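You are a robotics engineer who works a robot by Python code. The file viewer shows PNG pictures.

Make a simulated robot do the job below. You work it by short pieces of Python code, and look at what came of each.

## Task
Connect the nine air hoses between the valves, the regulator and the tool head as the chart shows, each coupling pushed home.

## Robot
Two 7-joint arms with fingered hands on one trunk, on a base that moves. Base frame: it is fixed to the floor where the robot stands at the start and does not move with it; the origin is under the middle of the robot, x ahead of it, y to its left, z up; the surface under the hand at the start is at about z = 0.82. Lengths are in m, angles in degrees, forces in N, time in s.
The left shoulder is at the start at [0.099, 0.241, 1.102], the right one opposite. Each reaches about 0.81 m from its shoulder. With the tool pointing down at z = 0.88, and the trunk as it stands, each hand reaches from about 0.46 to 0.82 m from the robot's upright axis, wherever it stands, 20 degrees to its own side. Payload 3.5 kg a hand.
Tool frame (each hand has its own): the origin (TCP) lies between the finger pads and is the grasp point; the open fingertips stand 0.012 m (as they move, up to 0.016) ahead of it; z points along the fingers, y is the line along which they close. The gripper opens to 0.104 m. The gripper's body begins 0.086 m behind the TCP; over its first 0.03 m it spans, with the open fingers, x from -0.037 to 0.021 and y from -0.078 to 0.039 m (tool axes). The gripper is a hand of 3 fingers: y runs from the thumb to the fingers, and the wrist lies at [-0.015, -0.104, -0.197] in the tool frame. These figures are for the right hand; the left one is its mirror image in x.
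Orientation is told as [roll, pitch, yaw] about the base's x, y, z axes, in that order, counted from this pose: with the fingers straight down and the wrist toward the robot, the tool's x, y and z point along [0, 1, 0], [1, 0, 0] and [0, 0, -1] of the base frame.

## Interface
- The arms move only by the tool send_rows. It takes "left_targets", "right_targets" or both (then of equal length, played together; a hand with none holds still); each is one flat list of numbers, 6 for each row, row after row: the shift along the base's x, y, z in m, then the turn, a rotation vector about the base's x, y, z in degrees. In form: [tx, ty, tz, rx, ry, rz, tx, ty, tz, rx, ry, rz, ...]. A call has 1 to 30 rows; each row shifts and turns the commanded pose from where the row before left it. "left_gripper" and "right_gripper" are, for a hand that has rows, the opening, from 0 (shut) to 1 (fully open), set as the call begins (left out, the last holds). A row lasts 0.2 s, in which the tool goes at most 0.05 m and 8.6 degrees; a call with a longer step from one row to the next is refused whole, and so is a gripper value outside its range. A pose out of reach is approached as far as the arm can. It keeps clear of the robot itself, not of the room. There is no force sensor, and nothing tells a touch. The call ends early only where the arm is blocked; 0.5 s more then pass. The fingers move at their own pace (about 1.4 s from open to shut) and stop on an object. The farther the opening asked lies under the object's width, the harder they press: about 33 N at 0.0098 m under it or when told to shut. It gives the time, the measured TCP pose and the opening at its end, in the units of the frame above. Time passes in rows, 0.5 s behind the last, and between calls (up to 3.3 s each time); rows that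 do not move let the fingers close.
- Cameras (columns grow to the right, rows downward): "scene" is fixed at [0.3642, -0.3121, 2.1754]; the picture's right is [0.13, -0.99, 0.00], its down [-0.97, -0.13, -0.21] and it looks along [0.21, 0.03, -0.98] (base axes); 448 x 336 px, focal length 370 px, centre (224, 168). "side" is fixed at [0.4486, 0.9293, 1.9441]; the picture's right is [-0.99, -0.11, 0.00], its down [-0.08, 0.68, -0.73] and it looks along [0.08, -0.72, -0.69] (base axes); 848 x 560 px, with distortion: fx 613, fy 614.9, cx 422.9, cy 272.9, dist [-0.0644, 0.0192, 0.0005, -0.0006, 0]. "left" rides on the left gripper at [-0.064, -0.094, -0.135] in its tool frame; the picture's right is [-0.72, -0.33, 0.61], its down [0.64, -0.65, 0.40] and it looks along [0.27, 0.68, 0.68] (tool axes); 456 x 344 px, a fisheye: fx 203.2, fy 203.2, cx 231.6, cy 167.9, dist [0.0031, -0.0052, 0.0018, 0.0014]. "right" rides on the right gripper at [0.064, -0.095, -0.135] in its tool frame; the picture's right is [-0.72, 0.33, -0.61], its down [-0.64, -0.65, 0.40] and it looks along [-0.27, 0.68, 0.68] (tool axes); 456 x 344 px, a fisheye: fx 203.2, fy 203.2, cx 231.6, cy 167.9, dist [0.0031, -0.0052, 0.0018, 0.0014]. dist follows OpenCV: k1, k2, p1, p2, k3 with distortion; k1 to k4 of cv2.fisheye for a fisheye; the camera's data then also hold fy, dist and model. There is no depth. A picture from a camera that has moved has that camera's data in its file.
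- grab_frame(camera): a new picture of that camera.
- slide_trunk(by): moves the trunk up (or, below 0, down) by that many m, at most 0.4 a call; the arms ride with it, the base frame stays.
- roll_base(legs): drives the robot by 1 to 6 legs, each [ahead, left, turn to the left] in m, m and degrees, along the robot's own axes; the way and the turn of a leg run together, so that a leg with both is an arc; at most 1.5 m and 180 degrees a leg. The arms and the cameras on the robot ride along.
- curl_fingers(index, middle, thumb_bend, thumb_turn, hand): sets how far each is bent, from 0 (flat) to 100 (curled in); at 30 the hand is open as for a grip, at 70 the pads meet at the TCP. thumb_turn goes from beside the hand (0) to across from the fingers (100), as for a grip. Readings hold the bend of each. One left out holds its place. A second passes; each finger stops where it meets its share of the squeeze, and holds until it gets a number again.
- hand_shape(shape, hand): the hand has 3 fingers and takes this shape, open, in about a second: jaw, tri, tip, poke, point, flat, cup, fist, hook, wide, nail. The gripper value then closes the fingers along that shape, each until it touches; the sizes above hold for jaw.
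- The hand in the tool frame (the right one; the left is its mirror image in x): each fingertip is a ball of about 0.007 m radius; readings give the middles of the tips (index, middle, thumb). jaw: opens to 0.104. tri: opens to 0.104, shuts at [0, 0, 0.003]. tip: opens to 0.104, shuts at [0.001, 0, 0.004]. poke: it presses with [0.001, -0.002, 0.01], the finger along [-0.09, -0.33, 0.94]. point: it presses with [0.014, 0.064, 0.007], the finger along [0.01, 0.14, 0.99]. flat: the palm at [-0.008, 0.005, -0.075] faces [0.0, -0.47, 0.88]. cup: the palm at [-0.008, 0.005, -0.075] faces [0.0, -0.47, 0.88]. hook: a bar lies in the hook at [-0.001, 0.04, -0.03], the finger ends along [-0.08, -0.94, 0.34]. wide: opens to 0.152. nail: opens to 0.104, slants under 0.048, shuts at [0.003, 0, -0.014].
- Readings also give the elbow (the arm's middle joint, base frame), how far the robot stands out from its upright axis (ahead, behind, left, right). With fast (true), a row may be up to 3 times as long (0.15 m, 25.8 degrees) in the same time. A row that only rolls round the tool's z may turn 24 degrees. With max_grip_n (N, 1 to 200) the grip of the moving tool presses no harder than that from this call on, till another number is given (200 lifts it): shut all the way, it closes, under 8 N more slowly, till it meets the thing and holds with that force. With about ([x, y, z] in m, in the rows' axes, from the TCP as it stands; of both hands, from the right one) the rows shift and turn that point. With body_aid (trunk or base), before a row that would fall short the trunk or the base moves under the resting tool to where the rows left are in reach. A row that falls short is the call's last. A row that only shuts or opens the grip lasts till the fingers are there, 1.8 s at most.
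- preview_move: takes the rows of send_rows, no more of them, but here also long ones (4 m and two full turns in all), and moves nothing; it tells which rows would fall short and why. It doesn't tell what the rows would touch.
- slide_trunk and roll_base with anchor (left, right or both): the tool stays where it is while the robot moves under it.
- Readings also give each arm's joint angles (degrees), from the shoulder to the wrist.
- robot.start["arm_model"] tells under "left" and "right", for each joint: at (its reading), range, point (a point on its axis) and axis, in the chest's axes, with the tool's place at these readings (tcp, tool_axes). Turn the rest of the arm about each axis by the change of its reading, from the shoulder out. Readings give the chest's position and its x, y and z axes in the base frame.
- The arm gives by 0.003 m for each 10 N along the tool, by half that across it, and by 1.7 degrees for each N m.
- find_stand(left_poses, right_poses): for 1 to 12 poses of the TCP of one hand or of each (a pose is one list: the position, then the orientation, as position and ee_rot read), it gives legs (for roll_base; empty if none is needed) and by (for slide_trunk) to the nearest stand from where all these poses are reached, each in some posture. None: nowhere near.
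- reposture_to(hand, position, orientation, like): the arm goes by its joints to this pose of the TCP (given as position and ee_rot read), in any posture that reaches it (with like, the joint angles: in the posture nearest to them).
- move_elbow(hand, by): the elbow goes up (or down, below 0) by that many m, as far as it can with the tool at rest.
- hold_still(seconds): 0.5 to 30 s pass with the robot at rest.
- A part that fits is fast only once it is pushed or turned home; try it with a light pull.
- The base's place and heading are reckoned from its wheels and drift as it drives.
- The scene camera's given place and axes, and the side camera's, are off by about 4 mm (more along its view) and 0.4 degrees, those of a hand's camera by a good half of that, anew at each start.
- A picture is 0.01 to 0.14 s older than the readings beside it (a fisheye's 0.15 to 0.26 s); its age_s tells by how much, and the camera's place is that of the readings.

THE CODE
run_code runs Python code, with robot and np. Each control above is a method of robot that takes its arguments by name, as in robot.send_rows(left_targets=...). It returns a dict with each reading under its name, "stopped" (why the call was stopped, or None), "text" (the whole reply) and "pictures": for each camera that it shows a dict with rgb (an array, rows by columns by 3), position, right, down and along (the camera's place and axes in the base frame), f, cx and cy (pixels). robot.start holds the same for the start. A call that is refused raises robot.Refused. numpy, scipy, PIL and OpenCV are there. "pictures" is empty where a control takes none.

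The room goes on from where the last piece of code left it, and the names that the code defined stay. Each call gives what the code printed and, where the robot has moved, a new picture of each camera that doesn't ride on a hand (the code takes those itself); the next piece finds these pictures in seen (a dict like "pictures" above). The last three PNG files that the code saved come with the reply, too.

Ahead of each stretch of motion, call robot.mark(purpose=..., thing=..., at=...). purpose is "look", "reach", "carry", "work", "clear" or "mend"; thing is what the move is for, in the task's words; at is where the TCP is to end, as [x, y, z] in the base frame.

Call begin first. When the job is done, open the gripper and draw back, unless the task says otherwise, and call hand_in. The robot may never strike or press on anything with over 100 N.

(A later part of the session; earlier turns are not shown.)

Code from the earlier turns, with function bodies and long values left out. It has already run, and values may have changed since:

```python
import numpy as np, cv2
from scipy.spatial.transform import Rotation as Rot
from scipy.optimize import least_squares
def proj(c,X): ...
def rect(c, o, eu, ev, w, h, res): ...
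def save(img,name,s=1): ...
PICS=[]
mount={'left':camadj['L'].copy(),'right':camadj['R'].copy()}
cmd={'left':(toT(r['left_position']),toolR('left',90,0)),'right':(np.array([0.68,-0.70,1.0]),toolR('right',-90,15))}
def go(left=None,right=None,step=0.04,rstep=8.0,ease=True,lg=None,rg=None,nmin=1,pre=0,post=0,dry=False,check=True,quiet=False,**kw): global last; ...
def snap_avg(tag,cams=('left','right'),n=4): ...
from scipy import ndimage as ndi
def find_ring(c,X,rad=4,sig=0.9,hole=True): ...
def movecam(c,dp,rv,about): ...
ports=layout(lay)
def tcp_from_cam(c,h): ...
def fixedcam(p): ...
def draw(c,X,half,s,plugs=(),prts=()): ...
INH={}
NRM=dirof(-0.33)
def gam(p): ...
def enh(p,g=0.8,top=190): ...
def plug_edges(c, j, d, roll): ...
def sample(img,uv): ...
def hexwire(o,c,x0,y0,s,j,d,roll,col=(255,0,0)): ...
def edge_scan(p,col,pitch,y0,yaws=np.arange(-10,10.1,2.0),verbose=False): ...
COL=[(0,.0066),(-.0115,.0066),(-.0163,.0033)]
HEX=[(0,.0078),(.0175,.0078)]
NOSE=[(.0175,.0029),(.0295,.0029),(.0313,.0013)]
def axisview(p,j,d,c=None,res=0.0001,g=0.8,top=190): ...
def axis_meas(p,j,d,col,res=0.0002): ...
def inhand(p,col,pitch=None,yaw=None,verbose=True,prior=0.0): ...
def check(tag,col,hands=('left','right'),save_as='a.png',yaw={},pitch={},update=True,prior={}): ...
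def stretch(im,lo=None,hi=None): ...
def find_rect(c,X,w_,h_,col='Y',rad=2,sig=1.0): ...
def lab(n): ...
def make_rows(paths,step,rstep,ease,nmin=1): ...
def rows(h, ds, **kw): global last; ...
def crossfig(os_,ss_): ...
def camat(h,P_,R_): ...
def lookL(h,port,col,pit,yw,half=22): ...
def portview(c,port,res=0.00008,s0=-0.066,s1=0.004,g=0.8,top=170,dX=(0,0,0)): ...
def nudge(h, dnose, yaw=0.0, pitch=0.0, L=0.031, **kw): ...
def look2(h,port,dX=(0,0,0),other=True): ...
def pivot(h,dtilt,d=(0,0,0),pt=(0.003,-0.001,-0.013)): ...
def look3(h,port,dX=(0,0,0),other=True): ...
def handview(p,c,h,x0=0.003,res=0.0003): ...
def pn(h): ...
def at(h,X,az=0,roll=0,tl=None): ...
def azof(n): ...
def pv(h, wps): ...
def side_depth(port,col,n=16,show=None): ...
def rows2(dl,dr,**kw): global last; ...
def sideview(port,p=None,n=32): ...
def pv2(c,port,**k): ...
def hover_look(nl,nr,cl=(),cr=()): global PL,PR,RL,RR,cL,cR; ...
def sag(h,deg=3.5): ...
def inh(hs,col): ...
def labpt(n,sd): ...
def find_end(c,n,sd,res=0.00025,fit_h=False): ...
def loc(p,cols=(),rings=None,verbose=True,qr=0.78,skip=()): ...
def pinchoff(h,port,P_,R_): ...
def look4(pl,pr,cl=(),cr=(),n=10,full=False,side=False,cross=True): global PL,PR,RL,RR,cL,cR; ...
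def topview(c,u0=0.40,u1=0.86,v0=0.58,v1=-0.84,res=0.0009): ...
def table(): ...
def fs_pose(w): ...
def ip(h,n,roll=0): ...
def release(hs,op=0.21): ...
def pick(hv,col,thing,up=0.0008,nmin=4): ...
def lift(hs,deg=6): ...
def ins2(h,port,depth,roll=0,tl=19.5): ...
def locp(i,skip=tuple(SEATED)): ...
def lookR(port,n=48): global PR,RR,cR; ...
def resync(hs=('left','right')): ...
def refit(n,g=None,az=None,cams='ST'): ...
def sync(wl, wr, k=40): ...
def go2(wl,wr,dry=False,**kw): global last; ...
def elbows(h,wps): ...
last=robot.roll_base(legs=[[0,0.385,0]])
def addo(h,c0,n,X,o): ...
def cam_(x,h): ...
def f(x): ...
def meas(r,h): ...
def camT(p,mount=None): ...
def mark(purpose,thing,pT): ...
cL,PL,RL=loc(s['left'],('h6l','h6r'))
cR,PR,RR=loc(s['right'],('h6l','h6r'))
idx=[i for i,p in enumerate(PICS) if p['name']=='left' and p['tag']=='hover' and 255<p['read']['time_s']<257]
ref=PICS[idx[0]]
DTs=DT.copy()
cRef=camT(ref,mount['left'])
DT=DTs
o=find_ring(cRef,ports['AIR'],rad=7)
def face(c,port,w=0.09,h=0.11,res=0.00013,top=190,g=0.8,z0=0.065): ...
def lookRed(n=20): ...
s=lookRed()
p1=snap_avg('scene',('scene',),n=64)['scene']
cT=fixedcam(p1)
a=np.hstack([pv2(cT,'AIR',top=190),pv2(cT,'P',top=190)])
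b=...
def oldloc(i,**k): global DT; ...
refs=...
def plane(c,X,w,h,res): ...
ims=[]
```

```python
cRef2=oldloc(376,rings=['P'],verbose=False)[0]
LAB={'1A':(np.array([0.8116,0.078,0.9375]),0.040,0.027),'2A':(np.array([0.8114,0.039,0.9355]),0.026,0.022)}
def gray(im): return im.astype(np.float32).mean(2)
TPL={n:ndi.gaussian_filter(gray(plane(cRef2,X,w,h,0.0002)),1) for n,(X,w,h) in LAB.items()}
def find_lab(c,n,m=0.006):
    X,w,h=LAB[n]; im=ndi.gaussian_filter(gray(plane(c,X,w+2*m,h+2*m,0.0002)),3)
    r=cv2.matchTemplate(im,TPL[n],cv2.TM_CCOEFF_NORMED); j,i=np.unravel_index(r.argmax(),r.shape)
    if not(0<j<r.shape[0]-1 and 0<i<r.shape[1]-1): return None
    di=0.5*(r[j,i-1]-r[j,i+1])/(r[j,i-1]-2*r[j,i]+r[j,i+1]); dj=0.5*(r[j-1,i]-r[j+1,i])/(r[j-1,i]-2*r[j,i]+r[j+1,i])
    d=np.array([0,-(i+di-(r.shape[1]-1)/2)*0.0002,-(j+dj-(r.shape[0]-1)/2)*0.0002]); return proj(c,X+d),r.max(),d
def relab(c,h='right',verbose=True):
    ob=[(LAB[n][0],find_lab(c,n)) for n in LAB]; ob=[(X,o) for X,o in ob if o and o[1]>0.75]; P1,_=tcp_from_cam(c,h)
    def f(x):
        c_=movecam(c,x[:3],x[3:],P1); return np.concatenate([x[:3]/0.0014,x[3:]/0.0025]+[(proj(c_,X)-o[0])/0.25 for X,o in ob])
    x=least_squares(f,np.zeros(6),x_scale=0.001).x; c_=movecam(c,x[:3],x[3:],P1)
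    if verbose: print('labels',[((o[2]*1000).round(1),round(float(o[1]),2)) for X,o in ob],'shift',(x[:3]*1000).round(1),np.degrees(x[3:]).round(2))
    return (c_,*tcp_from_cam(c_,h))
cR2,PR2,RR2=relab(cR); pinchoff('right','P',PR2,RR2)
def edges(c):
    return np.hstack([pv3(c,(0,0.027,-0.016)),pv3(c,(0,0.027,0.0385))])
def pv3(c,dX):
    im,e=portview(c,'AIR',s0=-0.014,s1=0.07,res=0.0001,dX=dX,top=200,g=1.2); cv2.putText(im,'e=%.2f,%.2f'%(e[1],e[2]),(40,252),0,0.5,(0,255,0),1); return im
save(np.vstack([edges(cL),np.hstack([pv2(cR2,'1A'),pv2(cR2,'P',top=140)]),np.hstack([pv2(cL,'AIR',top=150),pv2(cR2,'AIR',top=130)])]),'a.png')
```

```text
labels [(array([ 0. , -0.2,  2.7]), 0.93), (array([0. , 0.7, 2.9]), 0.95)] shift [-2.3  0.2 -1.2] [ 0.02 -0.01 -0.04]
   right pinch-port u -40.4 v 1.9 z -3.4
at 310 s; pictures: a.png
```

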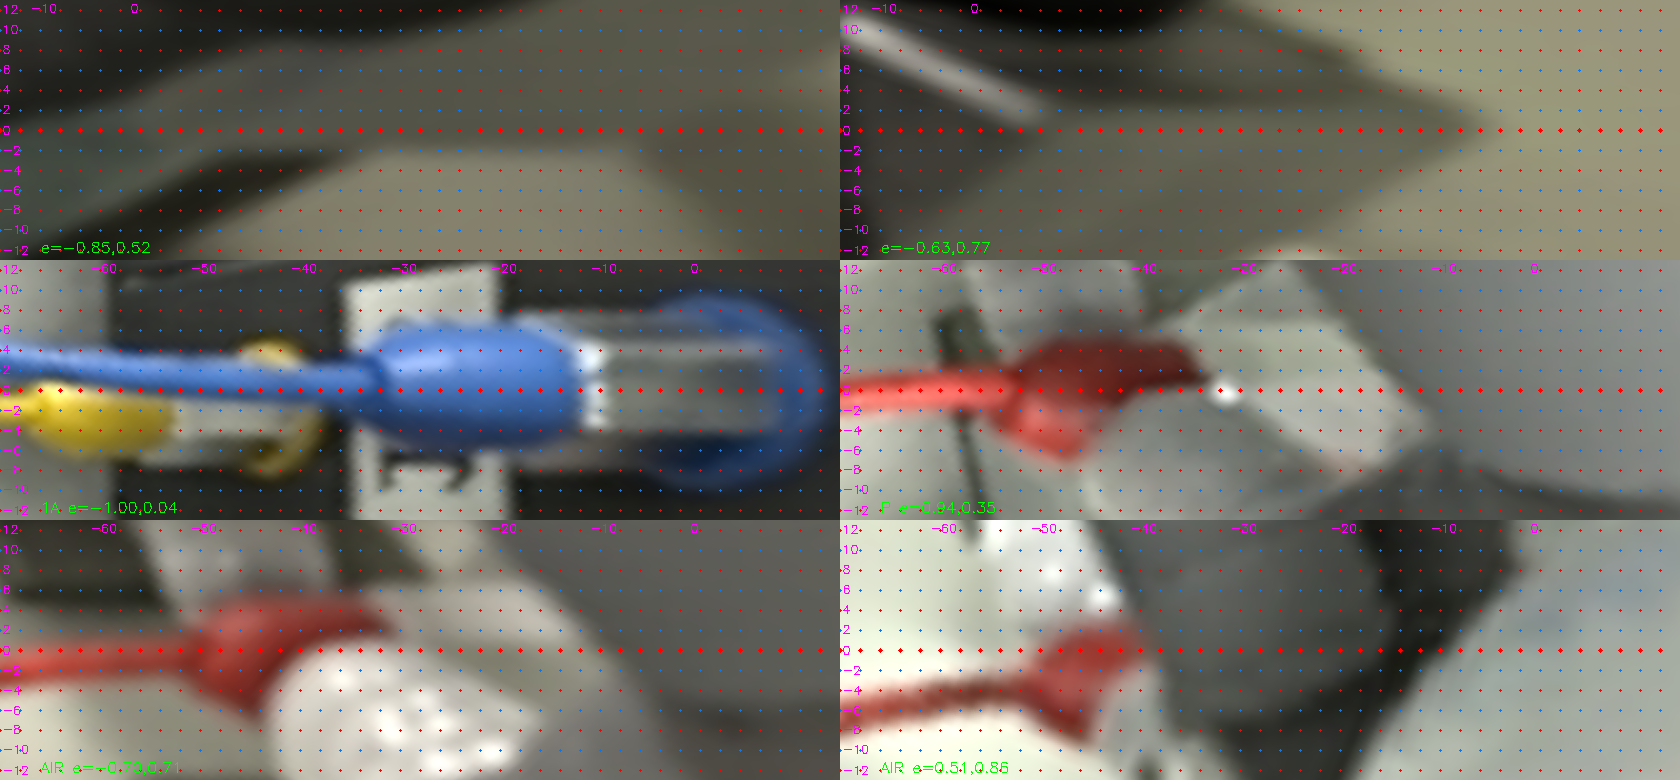

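```python
newDT=np.array([-0.0005,-0.0003,0.0])
for h in cmd: cmd[h]=(cmd[h][0]+newDT-DT,cmd[h][1])
dD=newDT-DT; DT=newDT
def rolled(h,deg,d=(0,0,0)):
    p,R_=cmd[h]; j,dd=INH[h]; n=R_@(j+0.031*dd); Q=Rot.from_euler('x',deg,degrees=True).as_matrix()
    return (p+n+np.array(d)*0.001-Q@n,Q@R_)
img=enh(s['left'],0.7,170)['rgb']; big=cv2.resize(img,None,fx=5,fy=5,interpolation=cv2.INTER_CUBIC)
c_now=movecam(cL,dD,np.zeros(3),PL)
for deg,col in((0,(255,0,0)),(-8,(0,255,0)),(-12,(0,255,255)),(8,(255,0,255))):
    p,R_=cmd['left']; j,dd=INH['left']; n=PL+dD+RL@(j+0.031*dd)
    c_=movecam(c_now,np.zeros(3),np.radians([deg,0,0]),n); w_=c_['position']-ports['P']
    th=np.linspace(0,2*np.pi,40); ring=ports['P']+0.0093*np.c_[0*th,np.cos(th),np.sin(th)]
    cv2.polylines(big,[np.int32((proj(c_,ring)+0.5)*5)],True,col,1); cv2.polylines(big,[np.int32((proj(c_,np.array([ports['P'],ports['P']-0.02*NRM]))+0.5)*5)],False,col,1)
    print(deg,'elev',np.degrees(np.arctan2(w_[2],w_[1])).round(1),pv('left',[rolled('left',deg),(rolled('left',deg)[0]+[0.03,0,0.003],rolled('left',deg)[1])]).split('\n')[0])
save(big[400:1000,600:1300],'a.png')
```

```text
0 elev 20.6 every row is in reach
-8 elev 16.9 every row is in reach
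-12 elev 15.1 every row is in reach
8 elev 24.3 every row is in reach
at 310 s; pictures: scene, side, a.png
```

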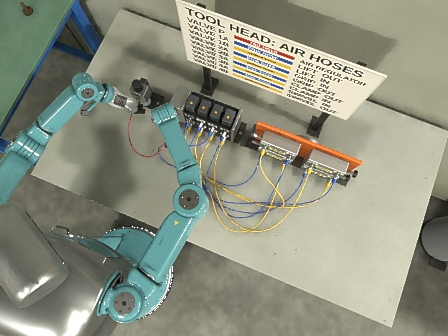

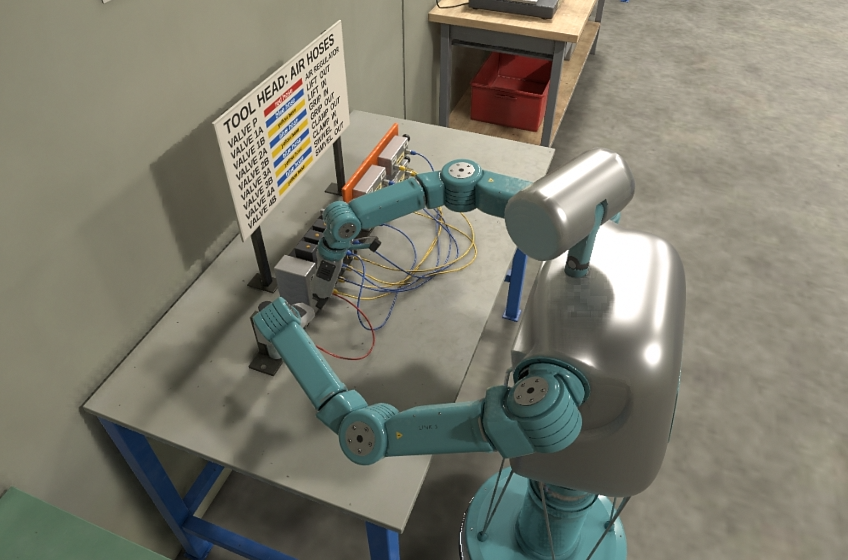

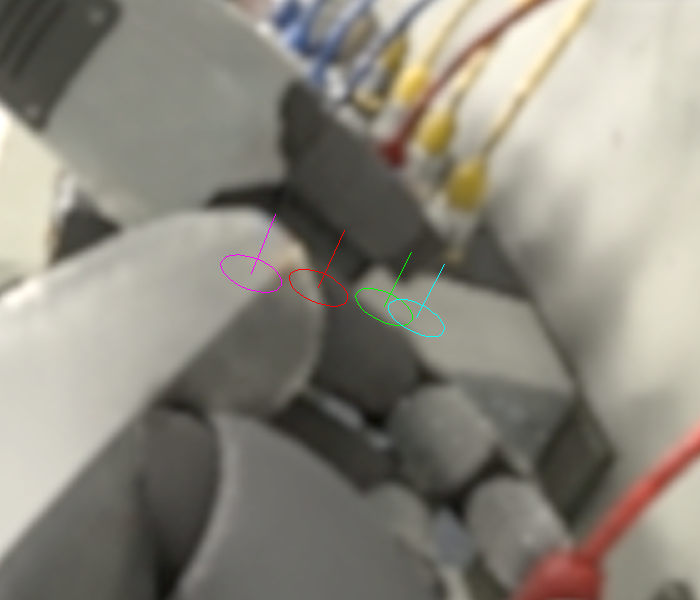

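```python
tg=rolled('left',-12)
print(tg[0], INH['left'], INH['right'])
mark('look','red hose plug at P',tg[0])
go(left=[tg],max_grip_n=12)
s=lookRed()
cR2,PR2,RR2=relab(cR); pinchoff('right','P',PR2,RR2)
save(np.hstack([enh(s['left'])['rgb'],enh(s['right'])['rgb']]),'b.png',1.5)
```

```text
[0.7796 0.2764 0.9012] (array([ 0.0038, -0.0009, -0.0118]), array([0.9659, 0.012 , 0.2588])) (array([-0.0028, -0.0008, -0.0107]), array([-0.9703,  0.0098,  0.2419]))
t=310.4 n=2 left pos [0.7786 0.2773 0.9013] err_mm [-1.1  1.   0.1] rot_err [ 0.1 -0.1  0.1] gap 0.0071 bend [74.0, 100.0, 50.0, 100.0] q [64, 15, -34, 66, 74, -71, -71]
Traceback (most recent call last):
  File "code236", line 4, in lookRed
    s=look4('AIR','P',side=False,n=n)
  File "code133", line 45, in look4
    cL,PL,RL=loc(s['left'],cl,skip=(pl,pr)); cR,PR,RR=loc(s['right'],cr,skip=(pl,pr))
             ~~~^^^^^^^^^^^^^^^^^^^^^^^^^^^
  File "code133", line 25, in loc
    v=vis(labpt(n,sd),0.3)
          ~~~~~^^^^^^
  File "code132", line 4, in labpt
    def labpt(n,sd): return lab(n)+np.array([0,sd*LAB['hw'],LAB['dz']])
                                                  ~~~^^^^^^
KeyError: 'hw'
at 310 s; pictures: scene, side
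```

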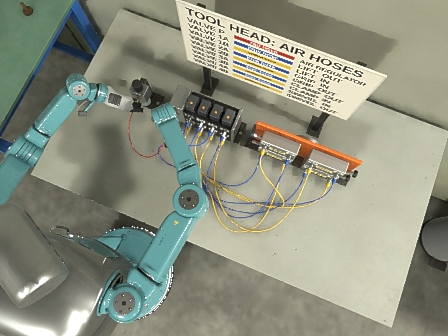

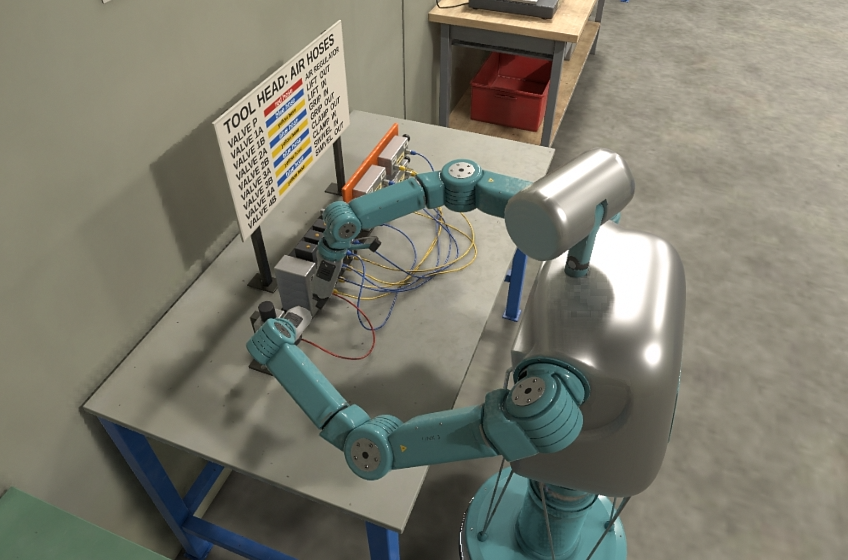

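```python
def labpt(n,sd): return lab(n)+np.array([0,-5.0,0])
s=lookRed()
cR2,PR2,RR2=relab(cR); pinchoff('right','P',PR2,RR2)
save(np.hstack([enh(s['left'])['rgb'],enh(s['right'])['rgb']]),'b.png',1.5)
```

```text
left tcp [0.7779 0.2771 0.9002] -cmd [-1.7  0.7 -1. ] rot [ 0.2 -0.2  0.1] 
right tcp [0.7791 0.126  0.9003] -cmd [-1.3  1.  -1.7] rot [-0.1  0.  -0.2] 
   right pinch-port u -40.1 v 1.7 z -2.1
   left pinch-port u -42.2 v -1.0 z -2.4
labels [(array([ 0. , -1.9, -1.2]), 0.94), (array([ 0. , -2.3, -1.2]), 0.97)] shift [1.1 1.8 0.4] [-0.01  0.    0.02]
   right pinch-port u -39.0 v 3.5 z -1.7
at 310 s; pictures: c.png, a.png, b.png
```

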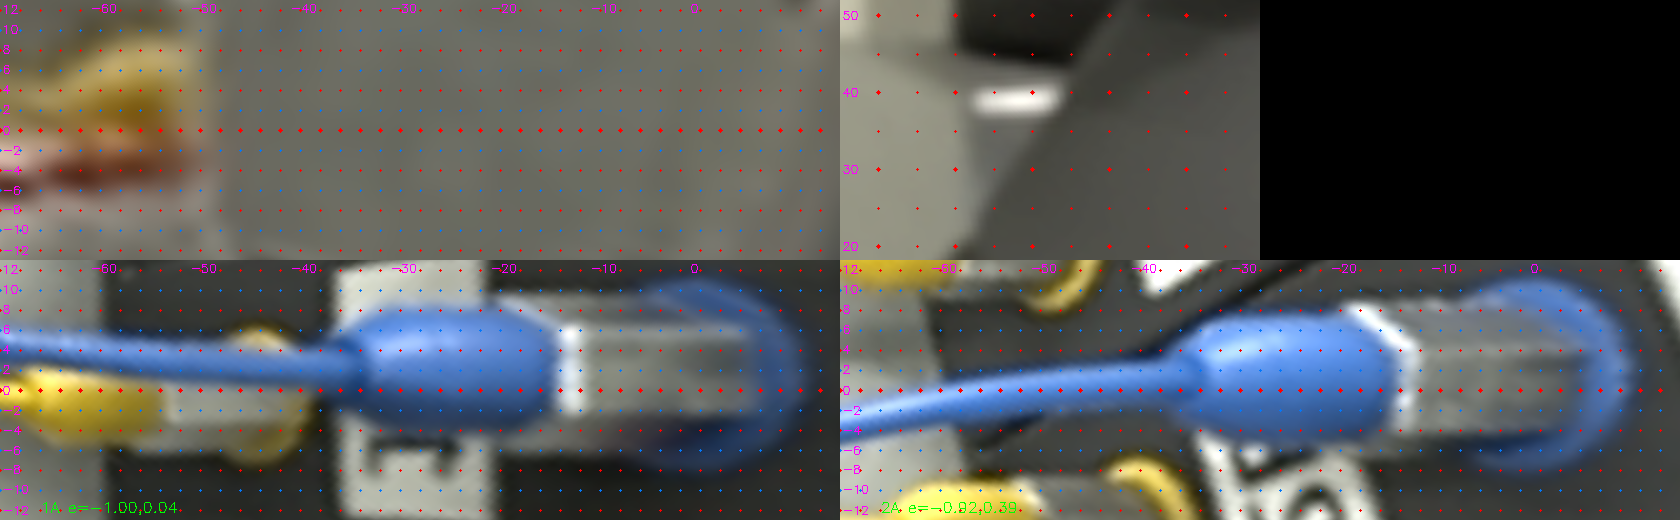

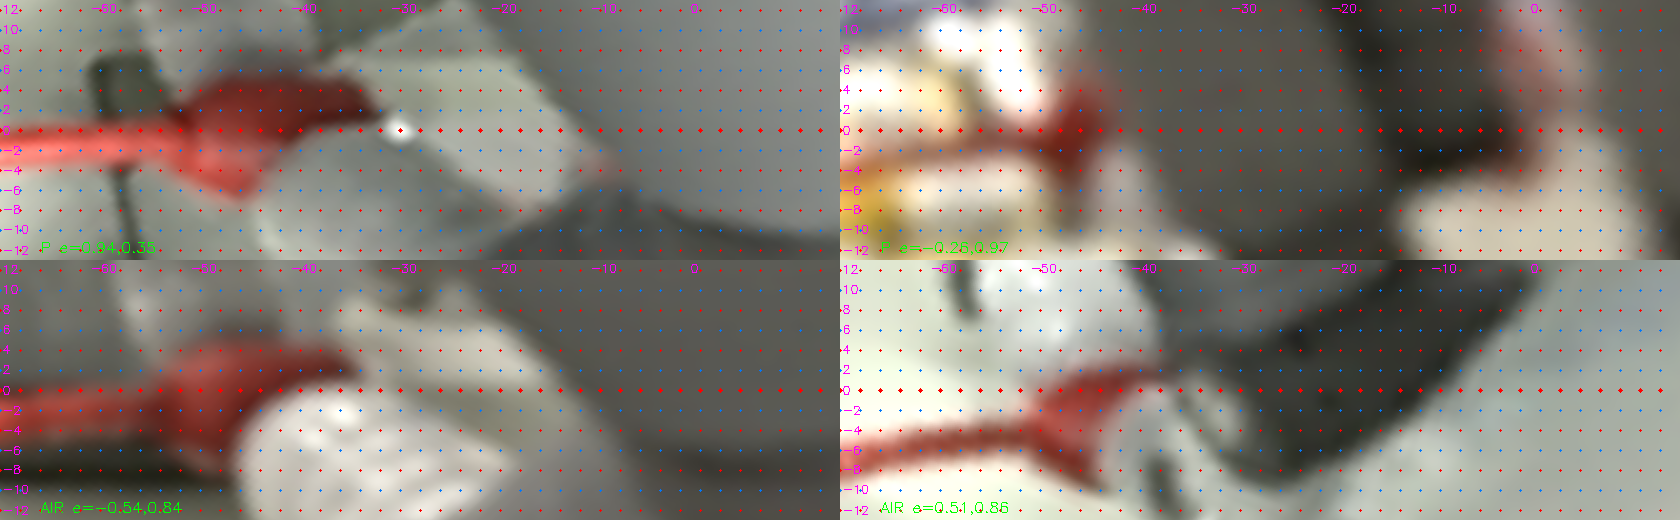

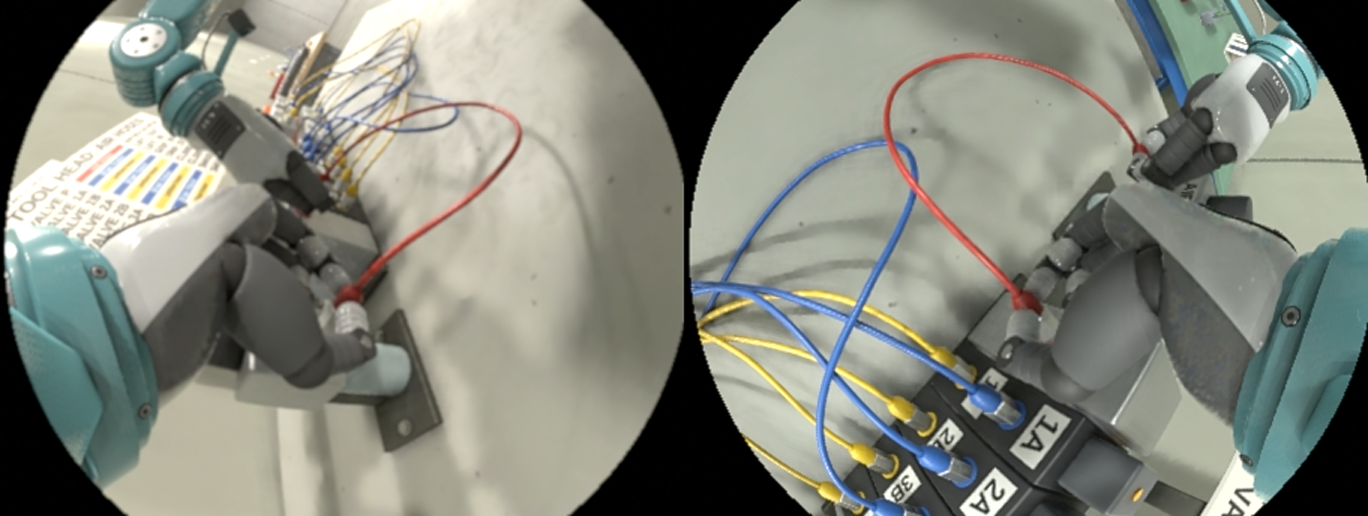

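```python
s=snap_avg('chk',('left','right'),n=48)
cL,PL,RL=loc(s['left'],(),skip=('AIR','P')); cR,PR,RR=loc(s['right'],(),skip=('AIR','P'))
cR2,PR2,RR2=relab(cR); pinchoff('right','P',PR2,RR2)
def crop(c,X,hw=30,sc=14,g=0.8,top=170,pts=()):
    u=proj(c,X); im=enh(c,g,top)['rgb']; x0=int(round(u[0]))-hw; y0=int(round(u[1]))-hw
    im=cv2.resize(np.ascontiguousarray(im[y0:y0+2*hw,x0:x0+2*hw]),None,fx=sc,fy=sc,interpolation=cv2.INTER_CUBIC)
    for Y,col in pts:
        q=(proj(c,Y)-[x0,y0]+0.5)*sc; cv2.circle(im,(int(q[0]),int(q[1])),2,col,-1)
    return im
def ringpts(port,r=0.0085,col=(0,255,0),n=24):
    return [(ports[port]+[0,r*np.cos(a),r*np.sin(a)],col) for a in np.linspace(0,2*np.pi,n,endpoint=False)]
ax=[(ports['P']-NRM*t,(0,255,255)) for t in np.arange(0,0.06,0.01)]
a=crop(cL,ports['P']-0.02*NRM,top=130); b=crop(cL,ports['P']-0.02*NRM,top=130,pts=ringpts('P')+ax)
save(np.hstack([a,b]),'a.png')
print(cL['position']-ports['P'])
```

```text
left tcp [0.7779 0.2771 0.9002] -cmd [-1.7  0.7 -1. ] rot [ 0.2 -0.2  0.1] 
right tcp [0.7791 0.126  0.9003] -cmd [-1.3  1.  -1.7] rot [-0.1  0.  -0.2] 
labels [(array([ 0. , -1.9, -1.2]), 0.94), (array([ 0. , -2.3, -1.2]), 0.97)] shift [1.1 1.8 0.4] [-0.01  0.    0.02]
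   right pinch-port u -39.0 v 3.5 z -1.7
[-0.1427  0.2672  0.0717]
at 310 s; pictures: a.png
```

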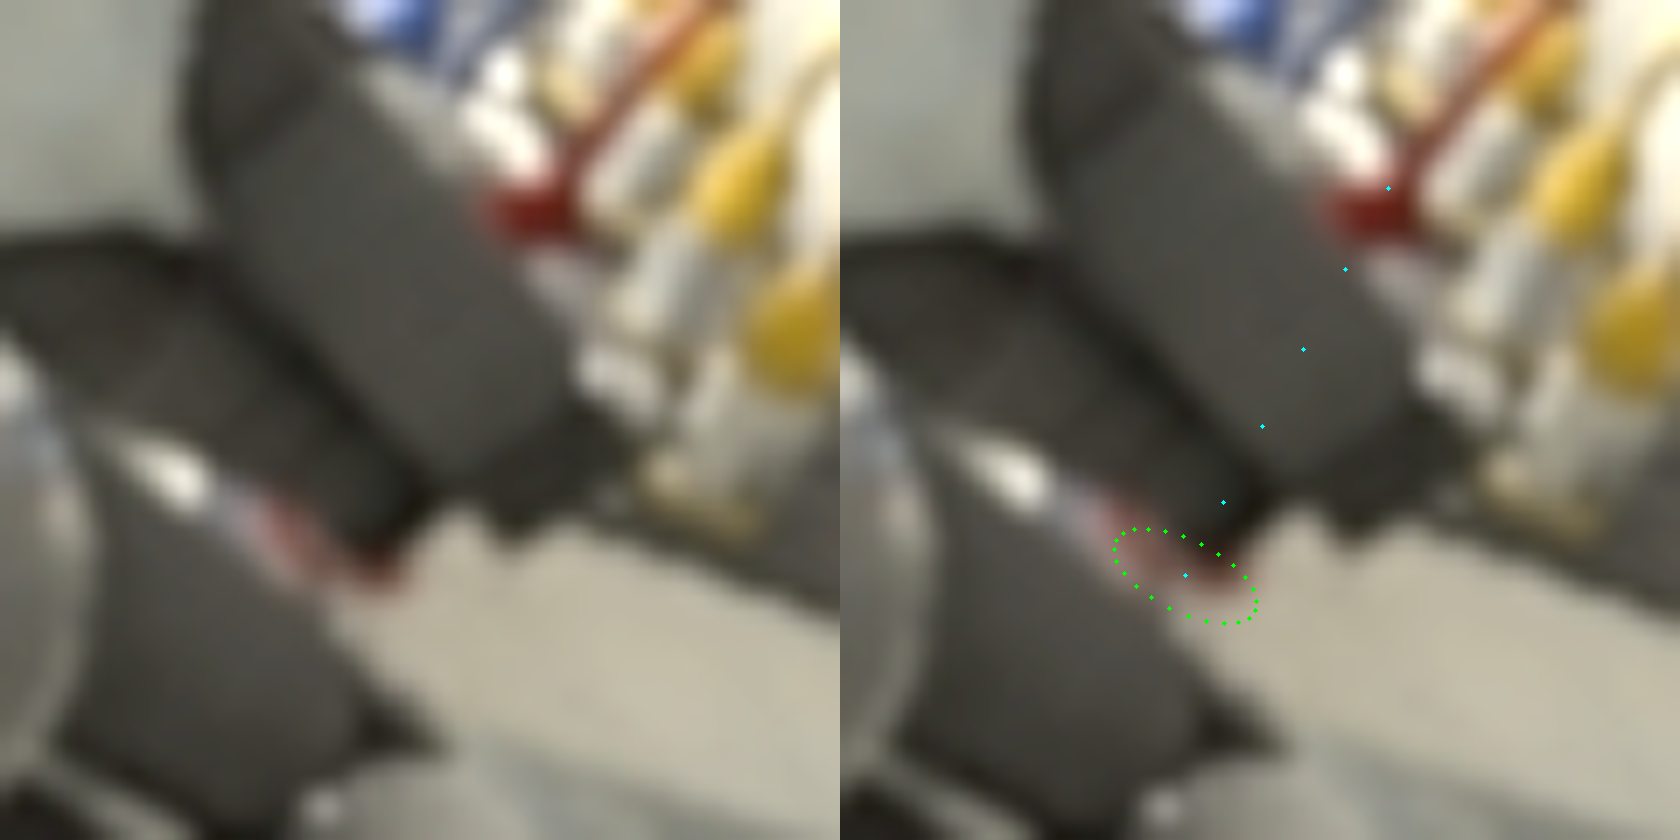

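```python
crop2=crop
def crop(c,x0,y0,x1,y1,s,grid=10):
    im=c['rgb'] if isinstance(c,dict) else c
    M=np.array([[s,0,-x0*s],[0,s,-y0*s]],float)
    return cv2.warpAffine(im,M,(int((x1-x0)*s),int((y1-y0)*s)),flags=cv2.INTER_CUBIC)
print(COL,HEX,NOSE)
j,dd=INH['right']; o_=PR2+RR2@j; d_=RR2@dd
print('junction',(o_-ports['P'])*1000,'dir',d_,'nose',(o_+0.031*d_-ports['P'])*1000)
print('tips',last['right_fingertips'],last['right_bend'],last['right_finger_gap'],last['right_joint angles'])
a=draw(enh(cR2,0.8,150),o_,36,11,[(o_,d_)],[ports['P']]); b=draw(enh(cR2,0.8,150),o_,36,11)
save(np.hstack([a,b]),'a.png')
save(np.vstack([np.hstack([pv2(cR2,'P',top=140),pv2(cR2,'1A')]),np.hstack([pv2(cR2,'2A'),pv2(cR2,'2B')])]),'b.png')
for dg in (10,16,22,30):
    print(dg); go(right=[rolled('right',dg)],dry=True)
```

```text
[(0, 0.0066), (-0.0115, 0.0066), (-0.0163, 0.0033)] [(0, 0.0078), (0.0175, 0.0078)] [(0.0175, 0.0029), (0.0295, 0.0029), (0.0313, 0.0013)]
junction [-32.3694   3.7016  -1.6158] dir [0.9964 0.0063 0.0849] nose [-1.482   3.8961  1.0177]
tips [[0.0039, 0.0105, -0.0144], [-0.0088, -0.0018, -0.058], [0.0033, -0.0134, -0.015]] [75.0, 100.0, 50.0, 100.0] 0.0074 [98.6, 14.3, -95.2, 60.8, 90.4, -62.1, -50.6]
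10
2 rows; every row is in reach
right fingertips at the last pose, as now bent (base frame): [[0.783, -0.054, 0.911], [0.779, -0.055, 0.958], [0.776, -0.076, 0.917]]
16
3 rows; every row is in reach
right fingertips at the last pose, as now bent (base frame): [[0.783, -0.054, 0.913], [0.778, -0.06, 0.959], [0.776, -0.077, 0.916]]
22
3 rows; every row is in reach
right fingertips at the last pose, as now bent (base frame): [[0.783, -0.054, 0.914], [0.776, -0.064, 0.959], [0.776, -0.077, 0.915]]
30
5 rows; every row is in reach
right fingertips at the last pose, as now bent (base frame): [[0.783, -0.054, 0.916], [0.775, -0.07, 0.959], [0.776, -0.076, 0.913]]
at 310 s; pictures: scene, side, a.png, b.png
```

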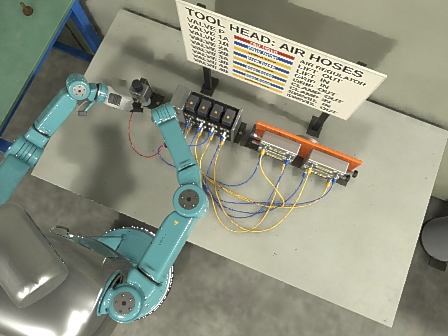

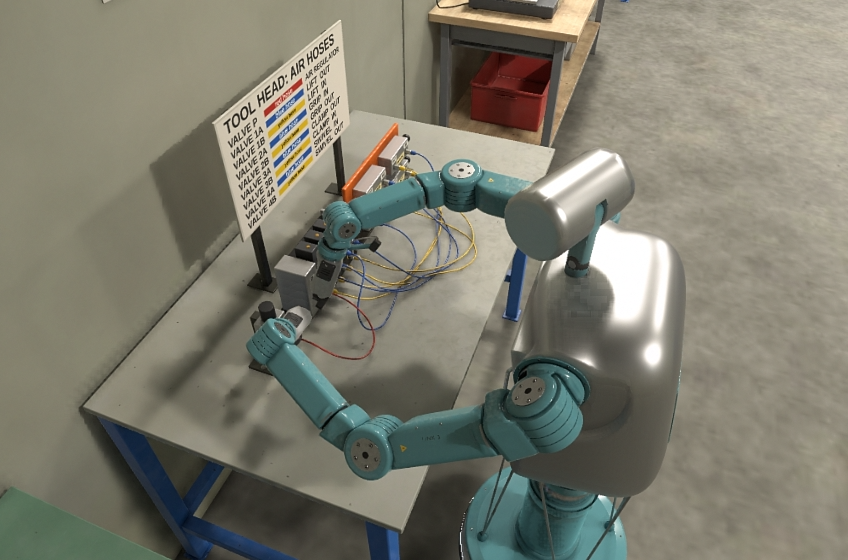

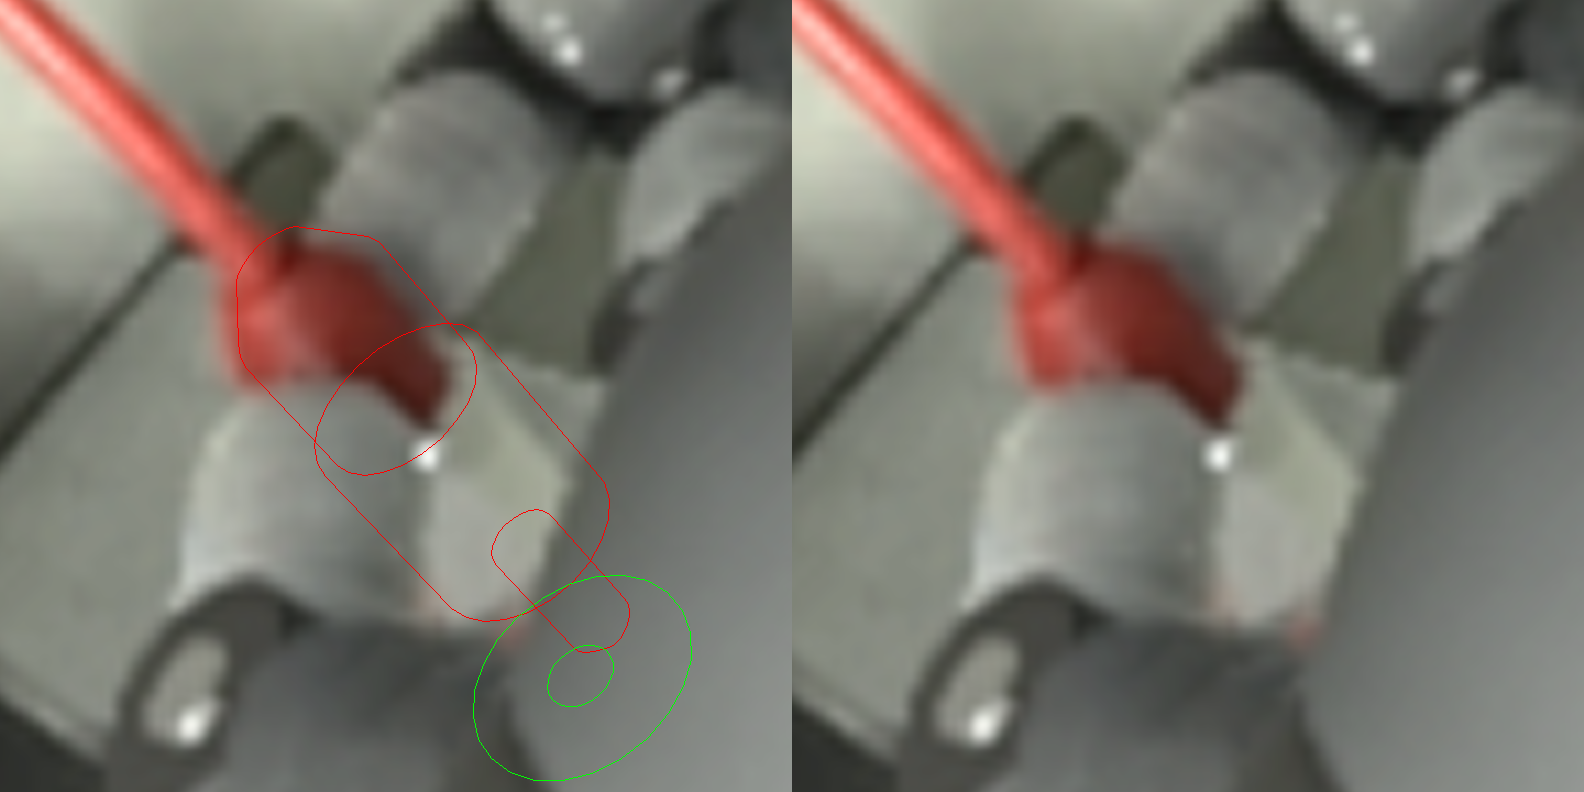

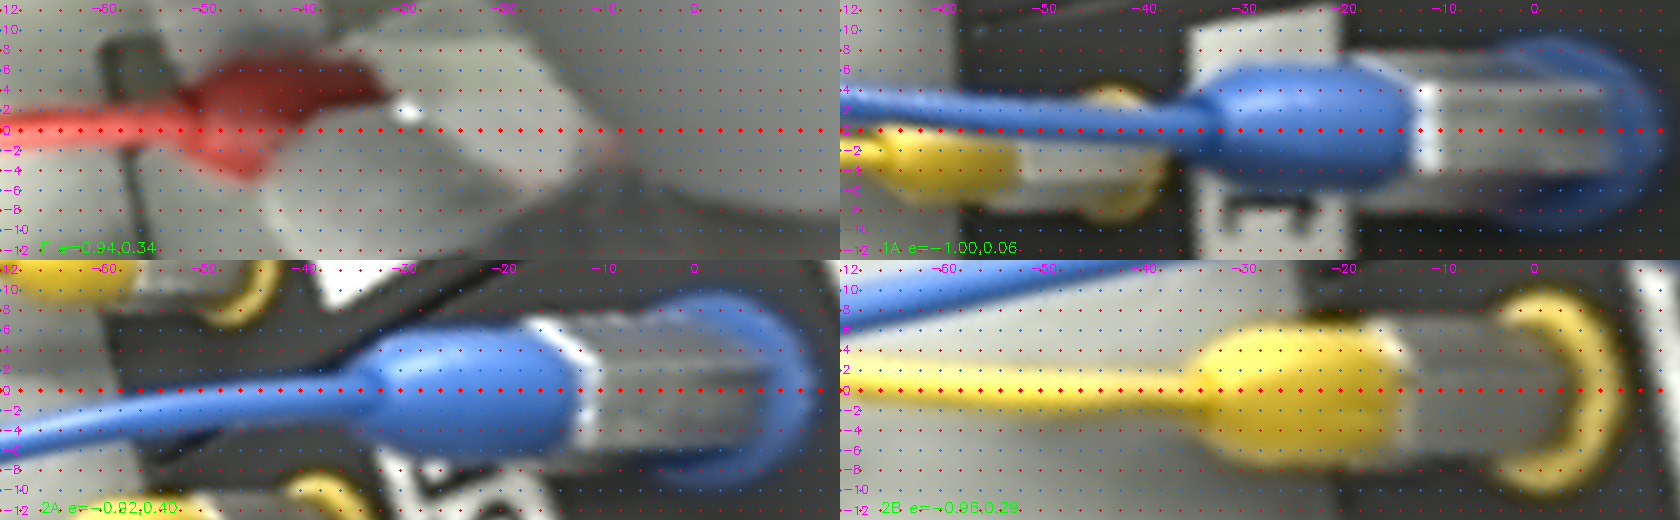

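```python
tg=rolled('right',18,(-0.5,-1.5,0))
mark('carry','red hose plug to P',tg[0])
go(right=[tg],max_grip_n=12)
def lookP(n=40):
    global cL,PL,RL,cR,PR,RR,cR2,PR2,RR2,s
    s=snap_avg('chk',('left','right'),n=n)
    cL,PL,RL=loc(s['left'],(),skip=('AIR','P')); cR,PR,RR=loc(s['right'],(),skip=('AIR','P'))
    cR2,PR2,RR2=relab(cR); pinchoff('right','P',PR2,RR2); pinchoff('left','AIR',PL,RL)
    save(np.vstack([np.hstack([pv2(cR2,'P',top=140),pv2(cL,'P',top=110)]),np.hstack([pv2(cR2,'1A'),pv2(cR2,'2A')])]),'a.png')
    ax=[(ports['P']-NRM*t,(0,255,255)) for t in np.arange(0,0.06,0.01)]
    save(np.hstack([crop2(cL,ports['P']-0.02*NRM,top=130,sc=13),crop2(cR2,ports['P']-0.03*NRM,hw=39,sc=10,top=150)]),'c.png')
    save(np.hstack([enh(s['left'])['rgb'],enh(s['right'])['rgb']]),'b.png',1.5)
lookP()
```

```text
t=311.5 n=3 right pos [0.7786 0.1288 0.9012] err_mm [-1.4  1.  -0.3] rot_err [-0.2 -0.  -0.3] gap 0.0074 bend [75.0, 100.0, 50.0, 100.0] q [93, 24, -88, 66, 100, -52, -58]
left tcp [0.7779 0.2769 0.9003] -cmd [-1.7  0.6 -0.9] rot [ 0.3 -0.2  0.1] 
right tcp [0.779  0.1284 0.8997] -cmd [-0.9  0.6 -1.8] rot [-0.2  0.  -0.3] 
labels [(array([ 0. , -0.5, -1.9]), 0.82)] shift [0.7 0.6 1.5] [-0.02 -0.    0.01]
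   right pinch-port u -39.5 v 1.3 z -0.8
   left pinch-port u -42.2 v -1.1 z -2.3
at 312 s; pictures: scene, side, a.png, c.png, b.png
```

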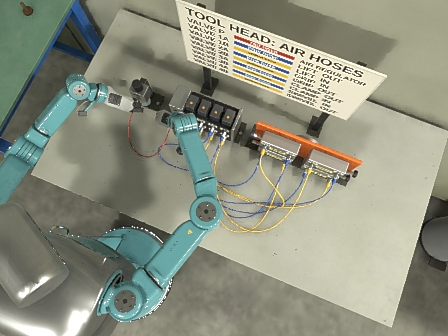

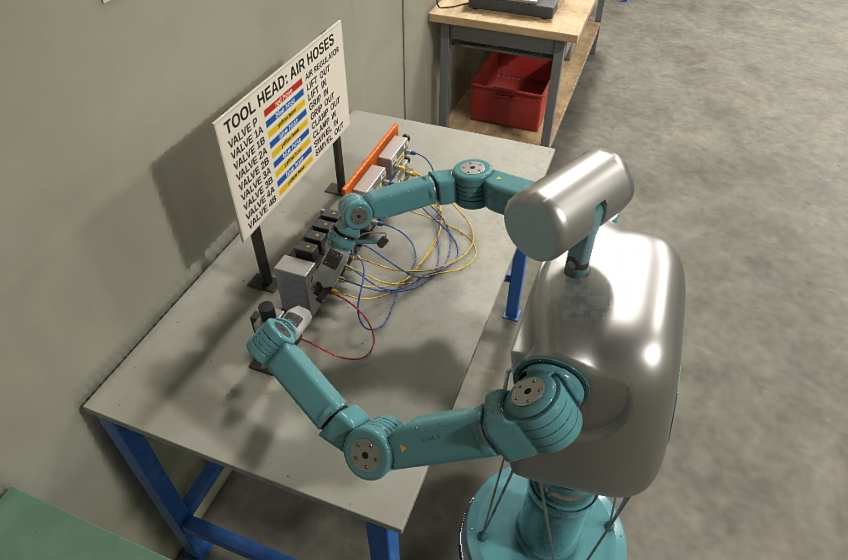

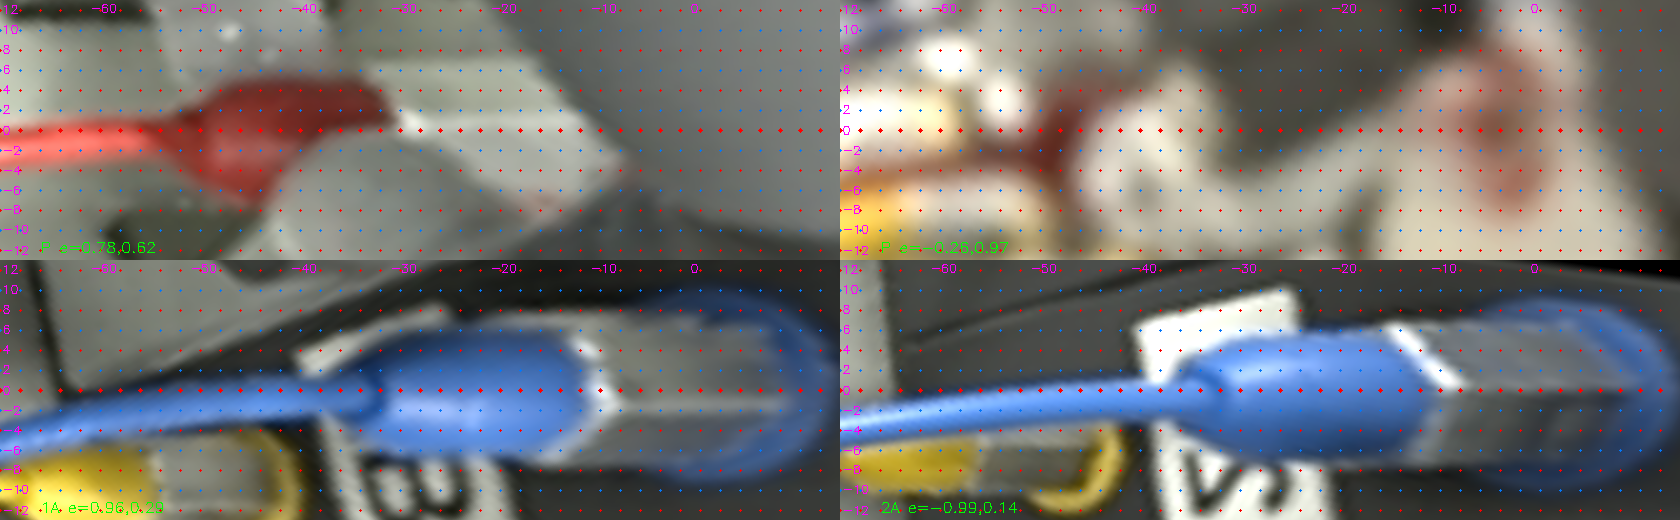

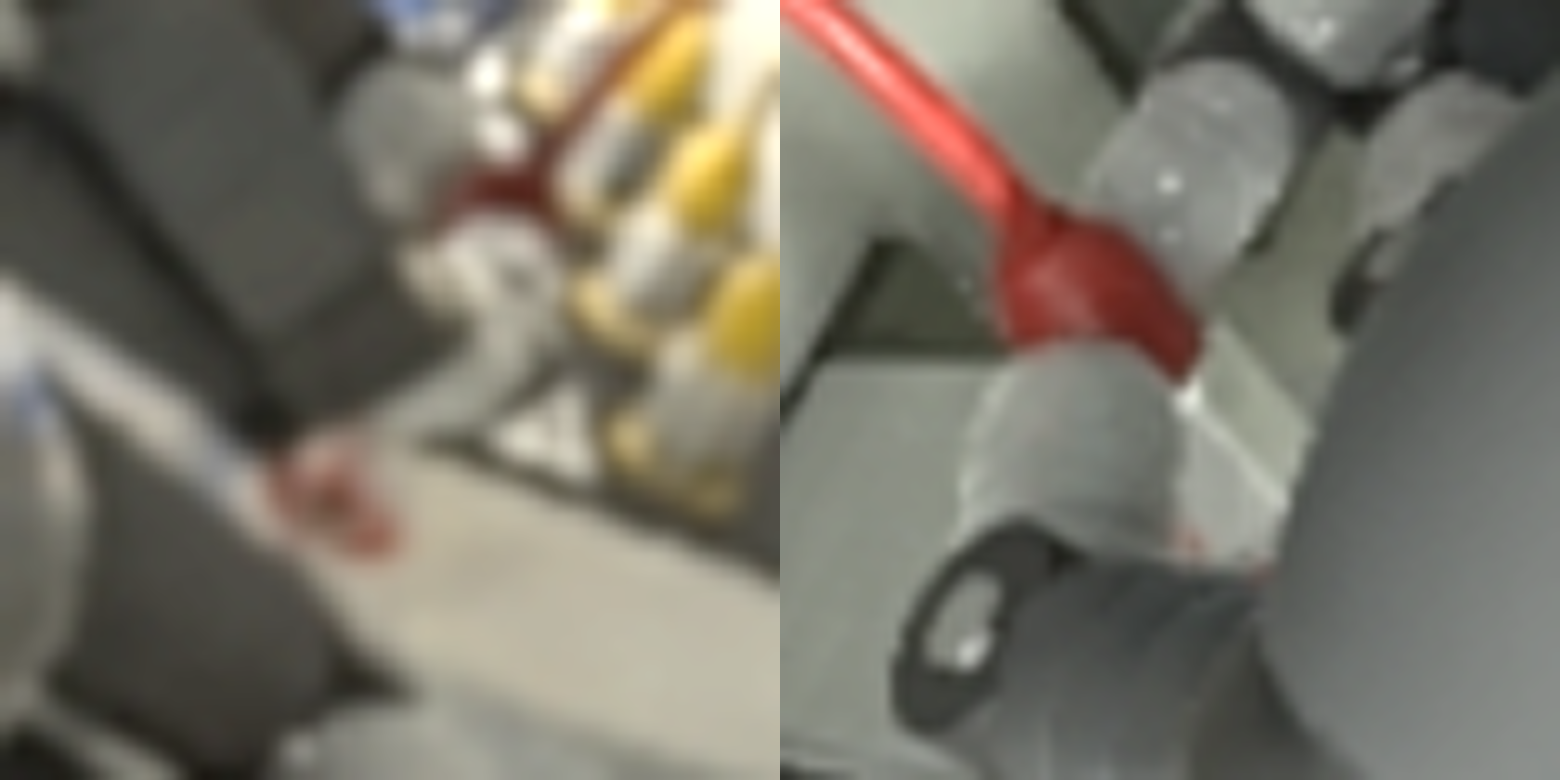

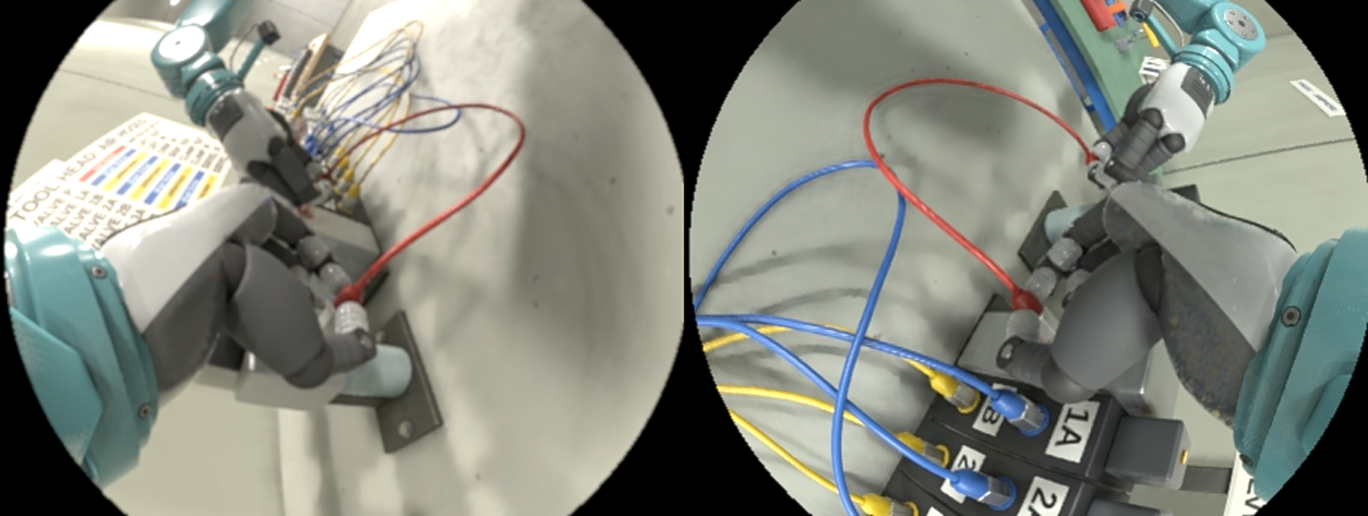

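```python
s2=snap_avg('chk',('left',),n=120); cL=dict(cL); cL['rgb']=s2['left']['rgb']
u=proj(cL,ports['P']); print(u)
x0,y0=int(u[0])-12,int(u[1])-20
im=cL['rgb'][y0:y0+30,x0:x0+30].astype(float)
big=lambda a,i=cv2.INTER_CUBIC: cv2.resize(a.astype(np.float32),None,fx=26,fy=26,interpolation=i)
A=np.clip((big(im)-15)/(im[15:,5:20].max()-15)*255,0,255).astype(np.uint8)
red=im[...,0]-im[...,1]; B=np.clip(big(red)/red[12:,5:20].max()*255,0,255).astype(np.uint8); B=np.dstack([B]*3)
save(np.hstack([A,B]),'a.png')
np.set_printoptions(linewidth=200)
print(im[9:25,5:21,1].astype(int)); print(red[9:25,5:21].astype(int))
o=find_ring(cL,ports['P'],rad=4); print(o)
```

```text
[202.1763 143.6602]
[[19 17 15 17 20 22 22 22 21 21 21 22 24 28 37 47]
 [19 17 14 14 16 19 21 22 21 20 22 26 34 43 53 62]
 [20 15 11 10 13 16 20 22 23 24 28 37 48 59 66 71]
 [23 14 11 10 11 15 21 28 32 35 40 48 58 65 69 68]
 [34 21 15 13 13 19 33 44 48 49 51 55 61 64 63 56]
 [47 35 26 20 20 31 48 59 58 55 55 58 64 67 63 52]
 [58 53 45 34 28 38 53 60 56 52 54 61 69 73 72 67]
 [66 68 62 46 35 39 48 50 45 45 52 61 70 75 77 79]
 [67 75 71 54 39 37 41 38 34 37 47 58 67 73 78 82]
 [61 73 73 59 43 38 37 33 28 31 41 52 61 69 76 82]
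 [49 63 70 64 51 42 39 35 32 33 39 46 54 64 74 81]
 [37 49 61 65 58 50 44 42 40 40 41 43 47 59 72 80]
 [31 37 48 55 56 53 53 52 49 44 40 40 44 57 71 79]
 [29 31 35 40 44 49 57 61 59 53 48 48 52 63 73 79]
 [29 29 29 31 34 40 51 63 68 68 66 66 68 73 78 80]
 [28 28 29 29 30 34 43 57 67 74 76 77 77 78 80 80]]
[[ 0  0  1  0  1  0  1  1  1  0  1  0  0  1  0  0]
 [ 0  0  0  0  0  1  1  0  0  1  1  1  0  1  1  1]
 [ 0  0  0  0  0  1  1  1  1  2  3  2  2  1  1  0]
 [ 0  0  0  1  1  1  2  3  4  5  5  4  2  2  1  1]
 [ 0  0  0  1  2  4  4  6  8  8  8  6  3  3  2  2]
 [ 0  1  2  4  5  7  9 11 13 13 11  8  6  4  3  3]
 [ 0  2  4  7 11 13 15 17 18 17 14 10  6  5  3  4]
 [ 1  3  6 12 15 17 19 20 21 19 16 12  7  5  4  4]
 [ 2  4  8 13 17 19 18 19 20 20 18 14  9  6  4  4]
 [ 2  4  8 13 17 17 17 16 18 19 18 16 13  9  6  5]
 [ 1  3  7 11 15 16 15 14 15 17 18 19 17 12  8  6]
 [ 2  3  5  7 12 13 14 13 14 15 19 21 21 16 10  7]
 [ 1  2  3  5  8 10 11 12 13 16 20 22 21 17 11  7]
 [ 1  1  2  3  5  6  7 10 11 13 17 19 19 14 10  7]
 [ 0  1  2  2  3  4  5  6  7  9 12 13 12 10  7  6]
 [ 1  1  1  1  2  2  2  3  5  6  7  7  7  7  5  5]]
(array([210.9993, 149.9314]), np.float64(0.6878000446490892))
at 312 s; pictures: a.png
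```

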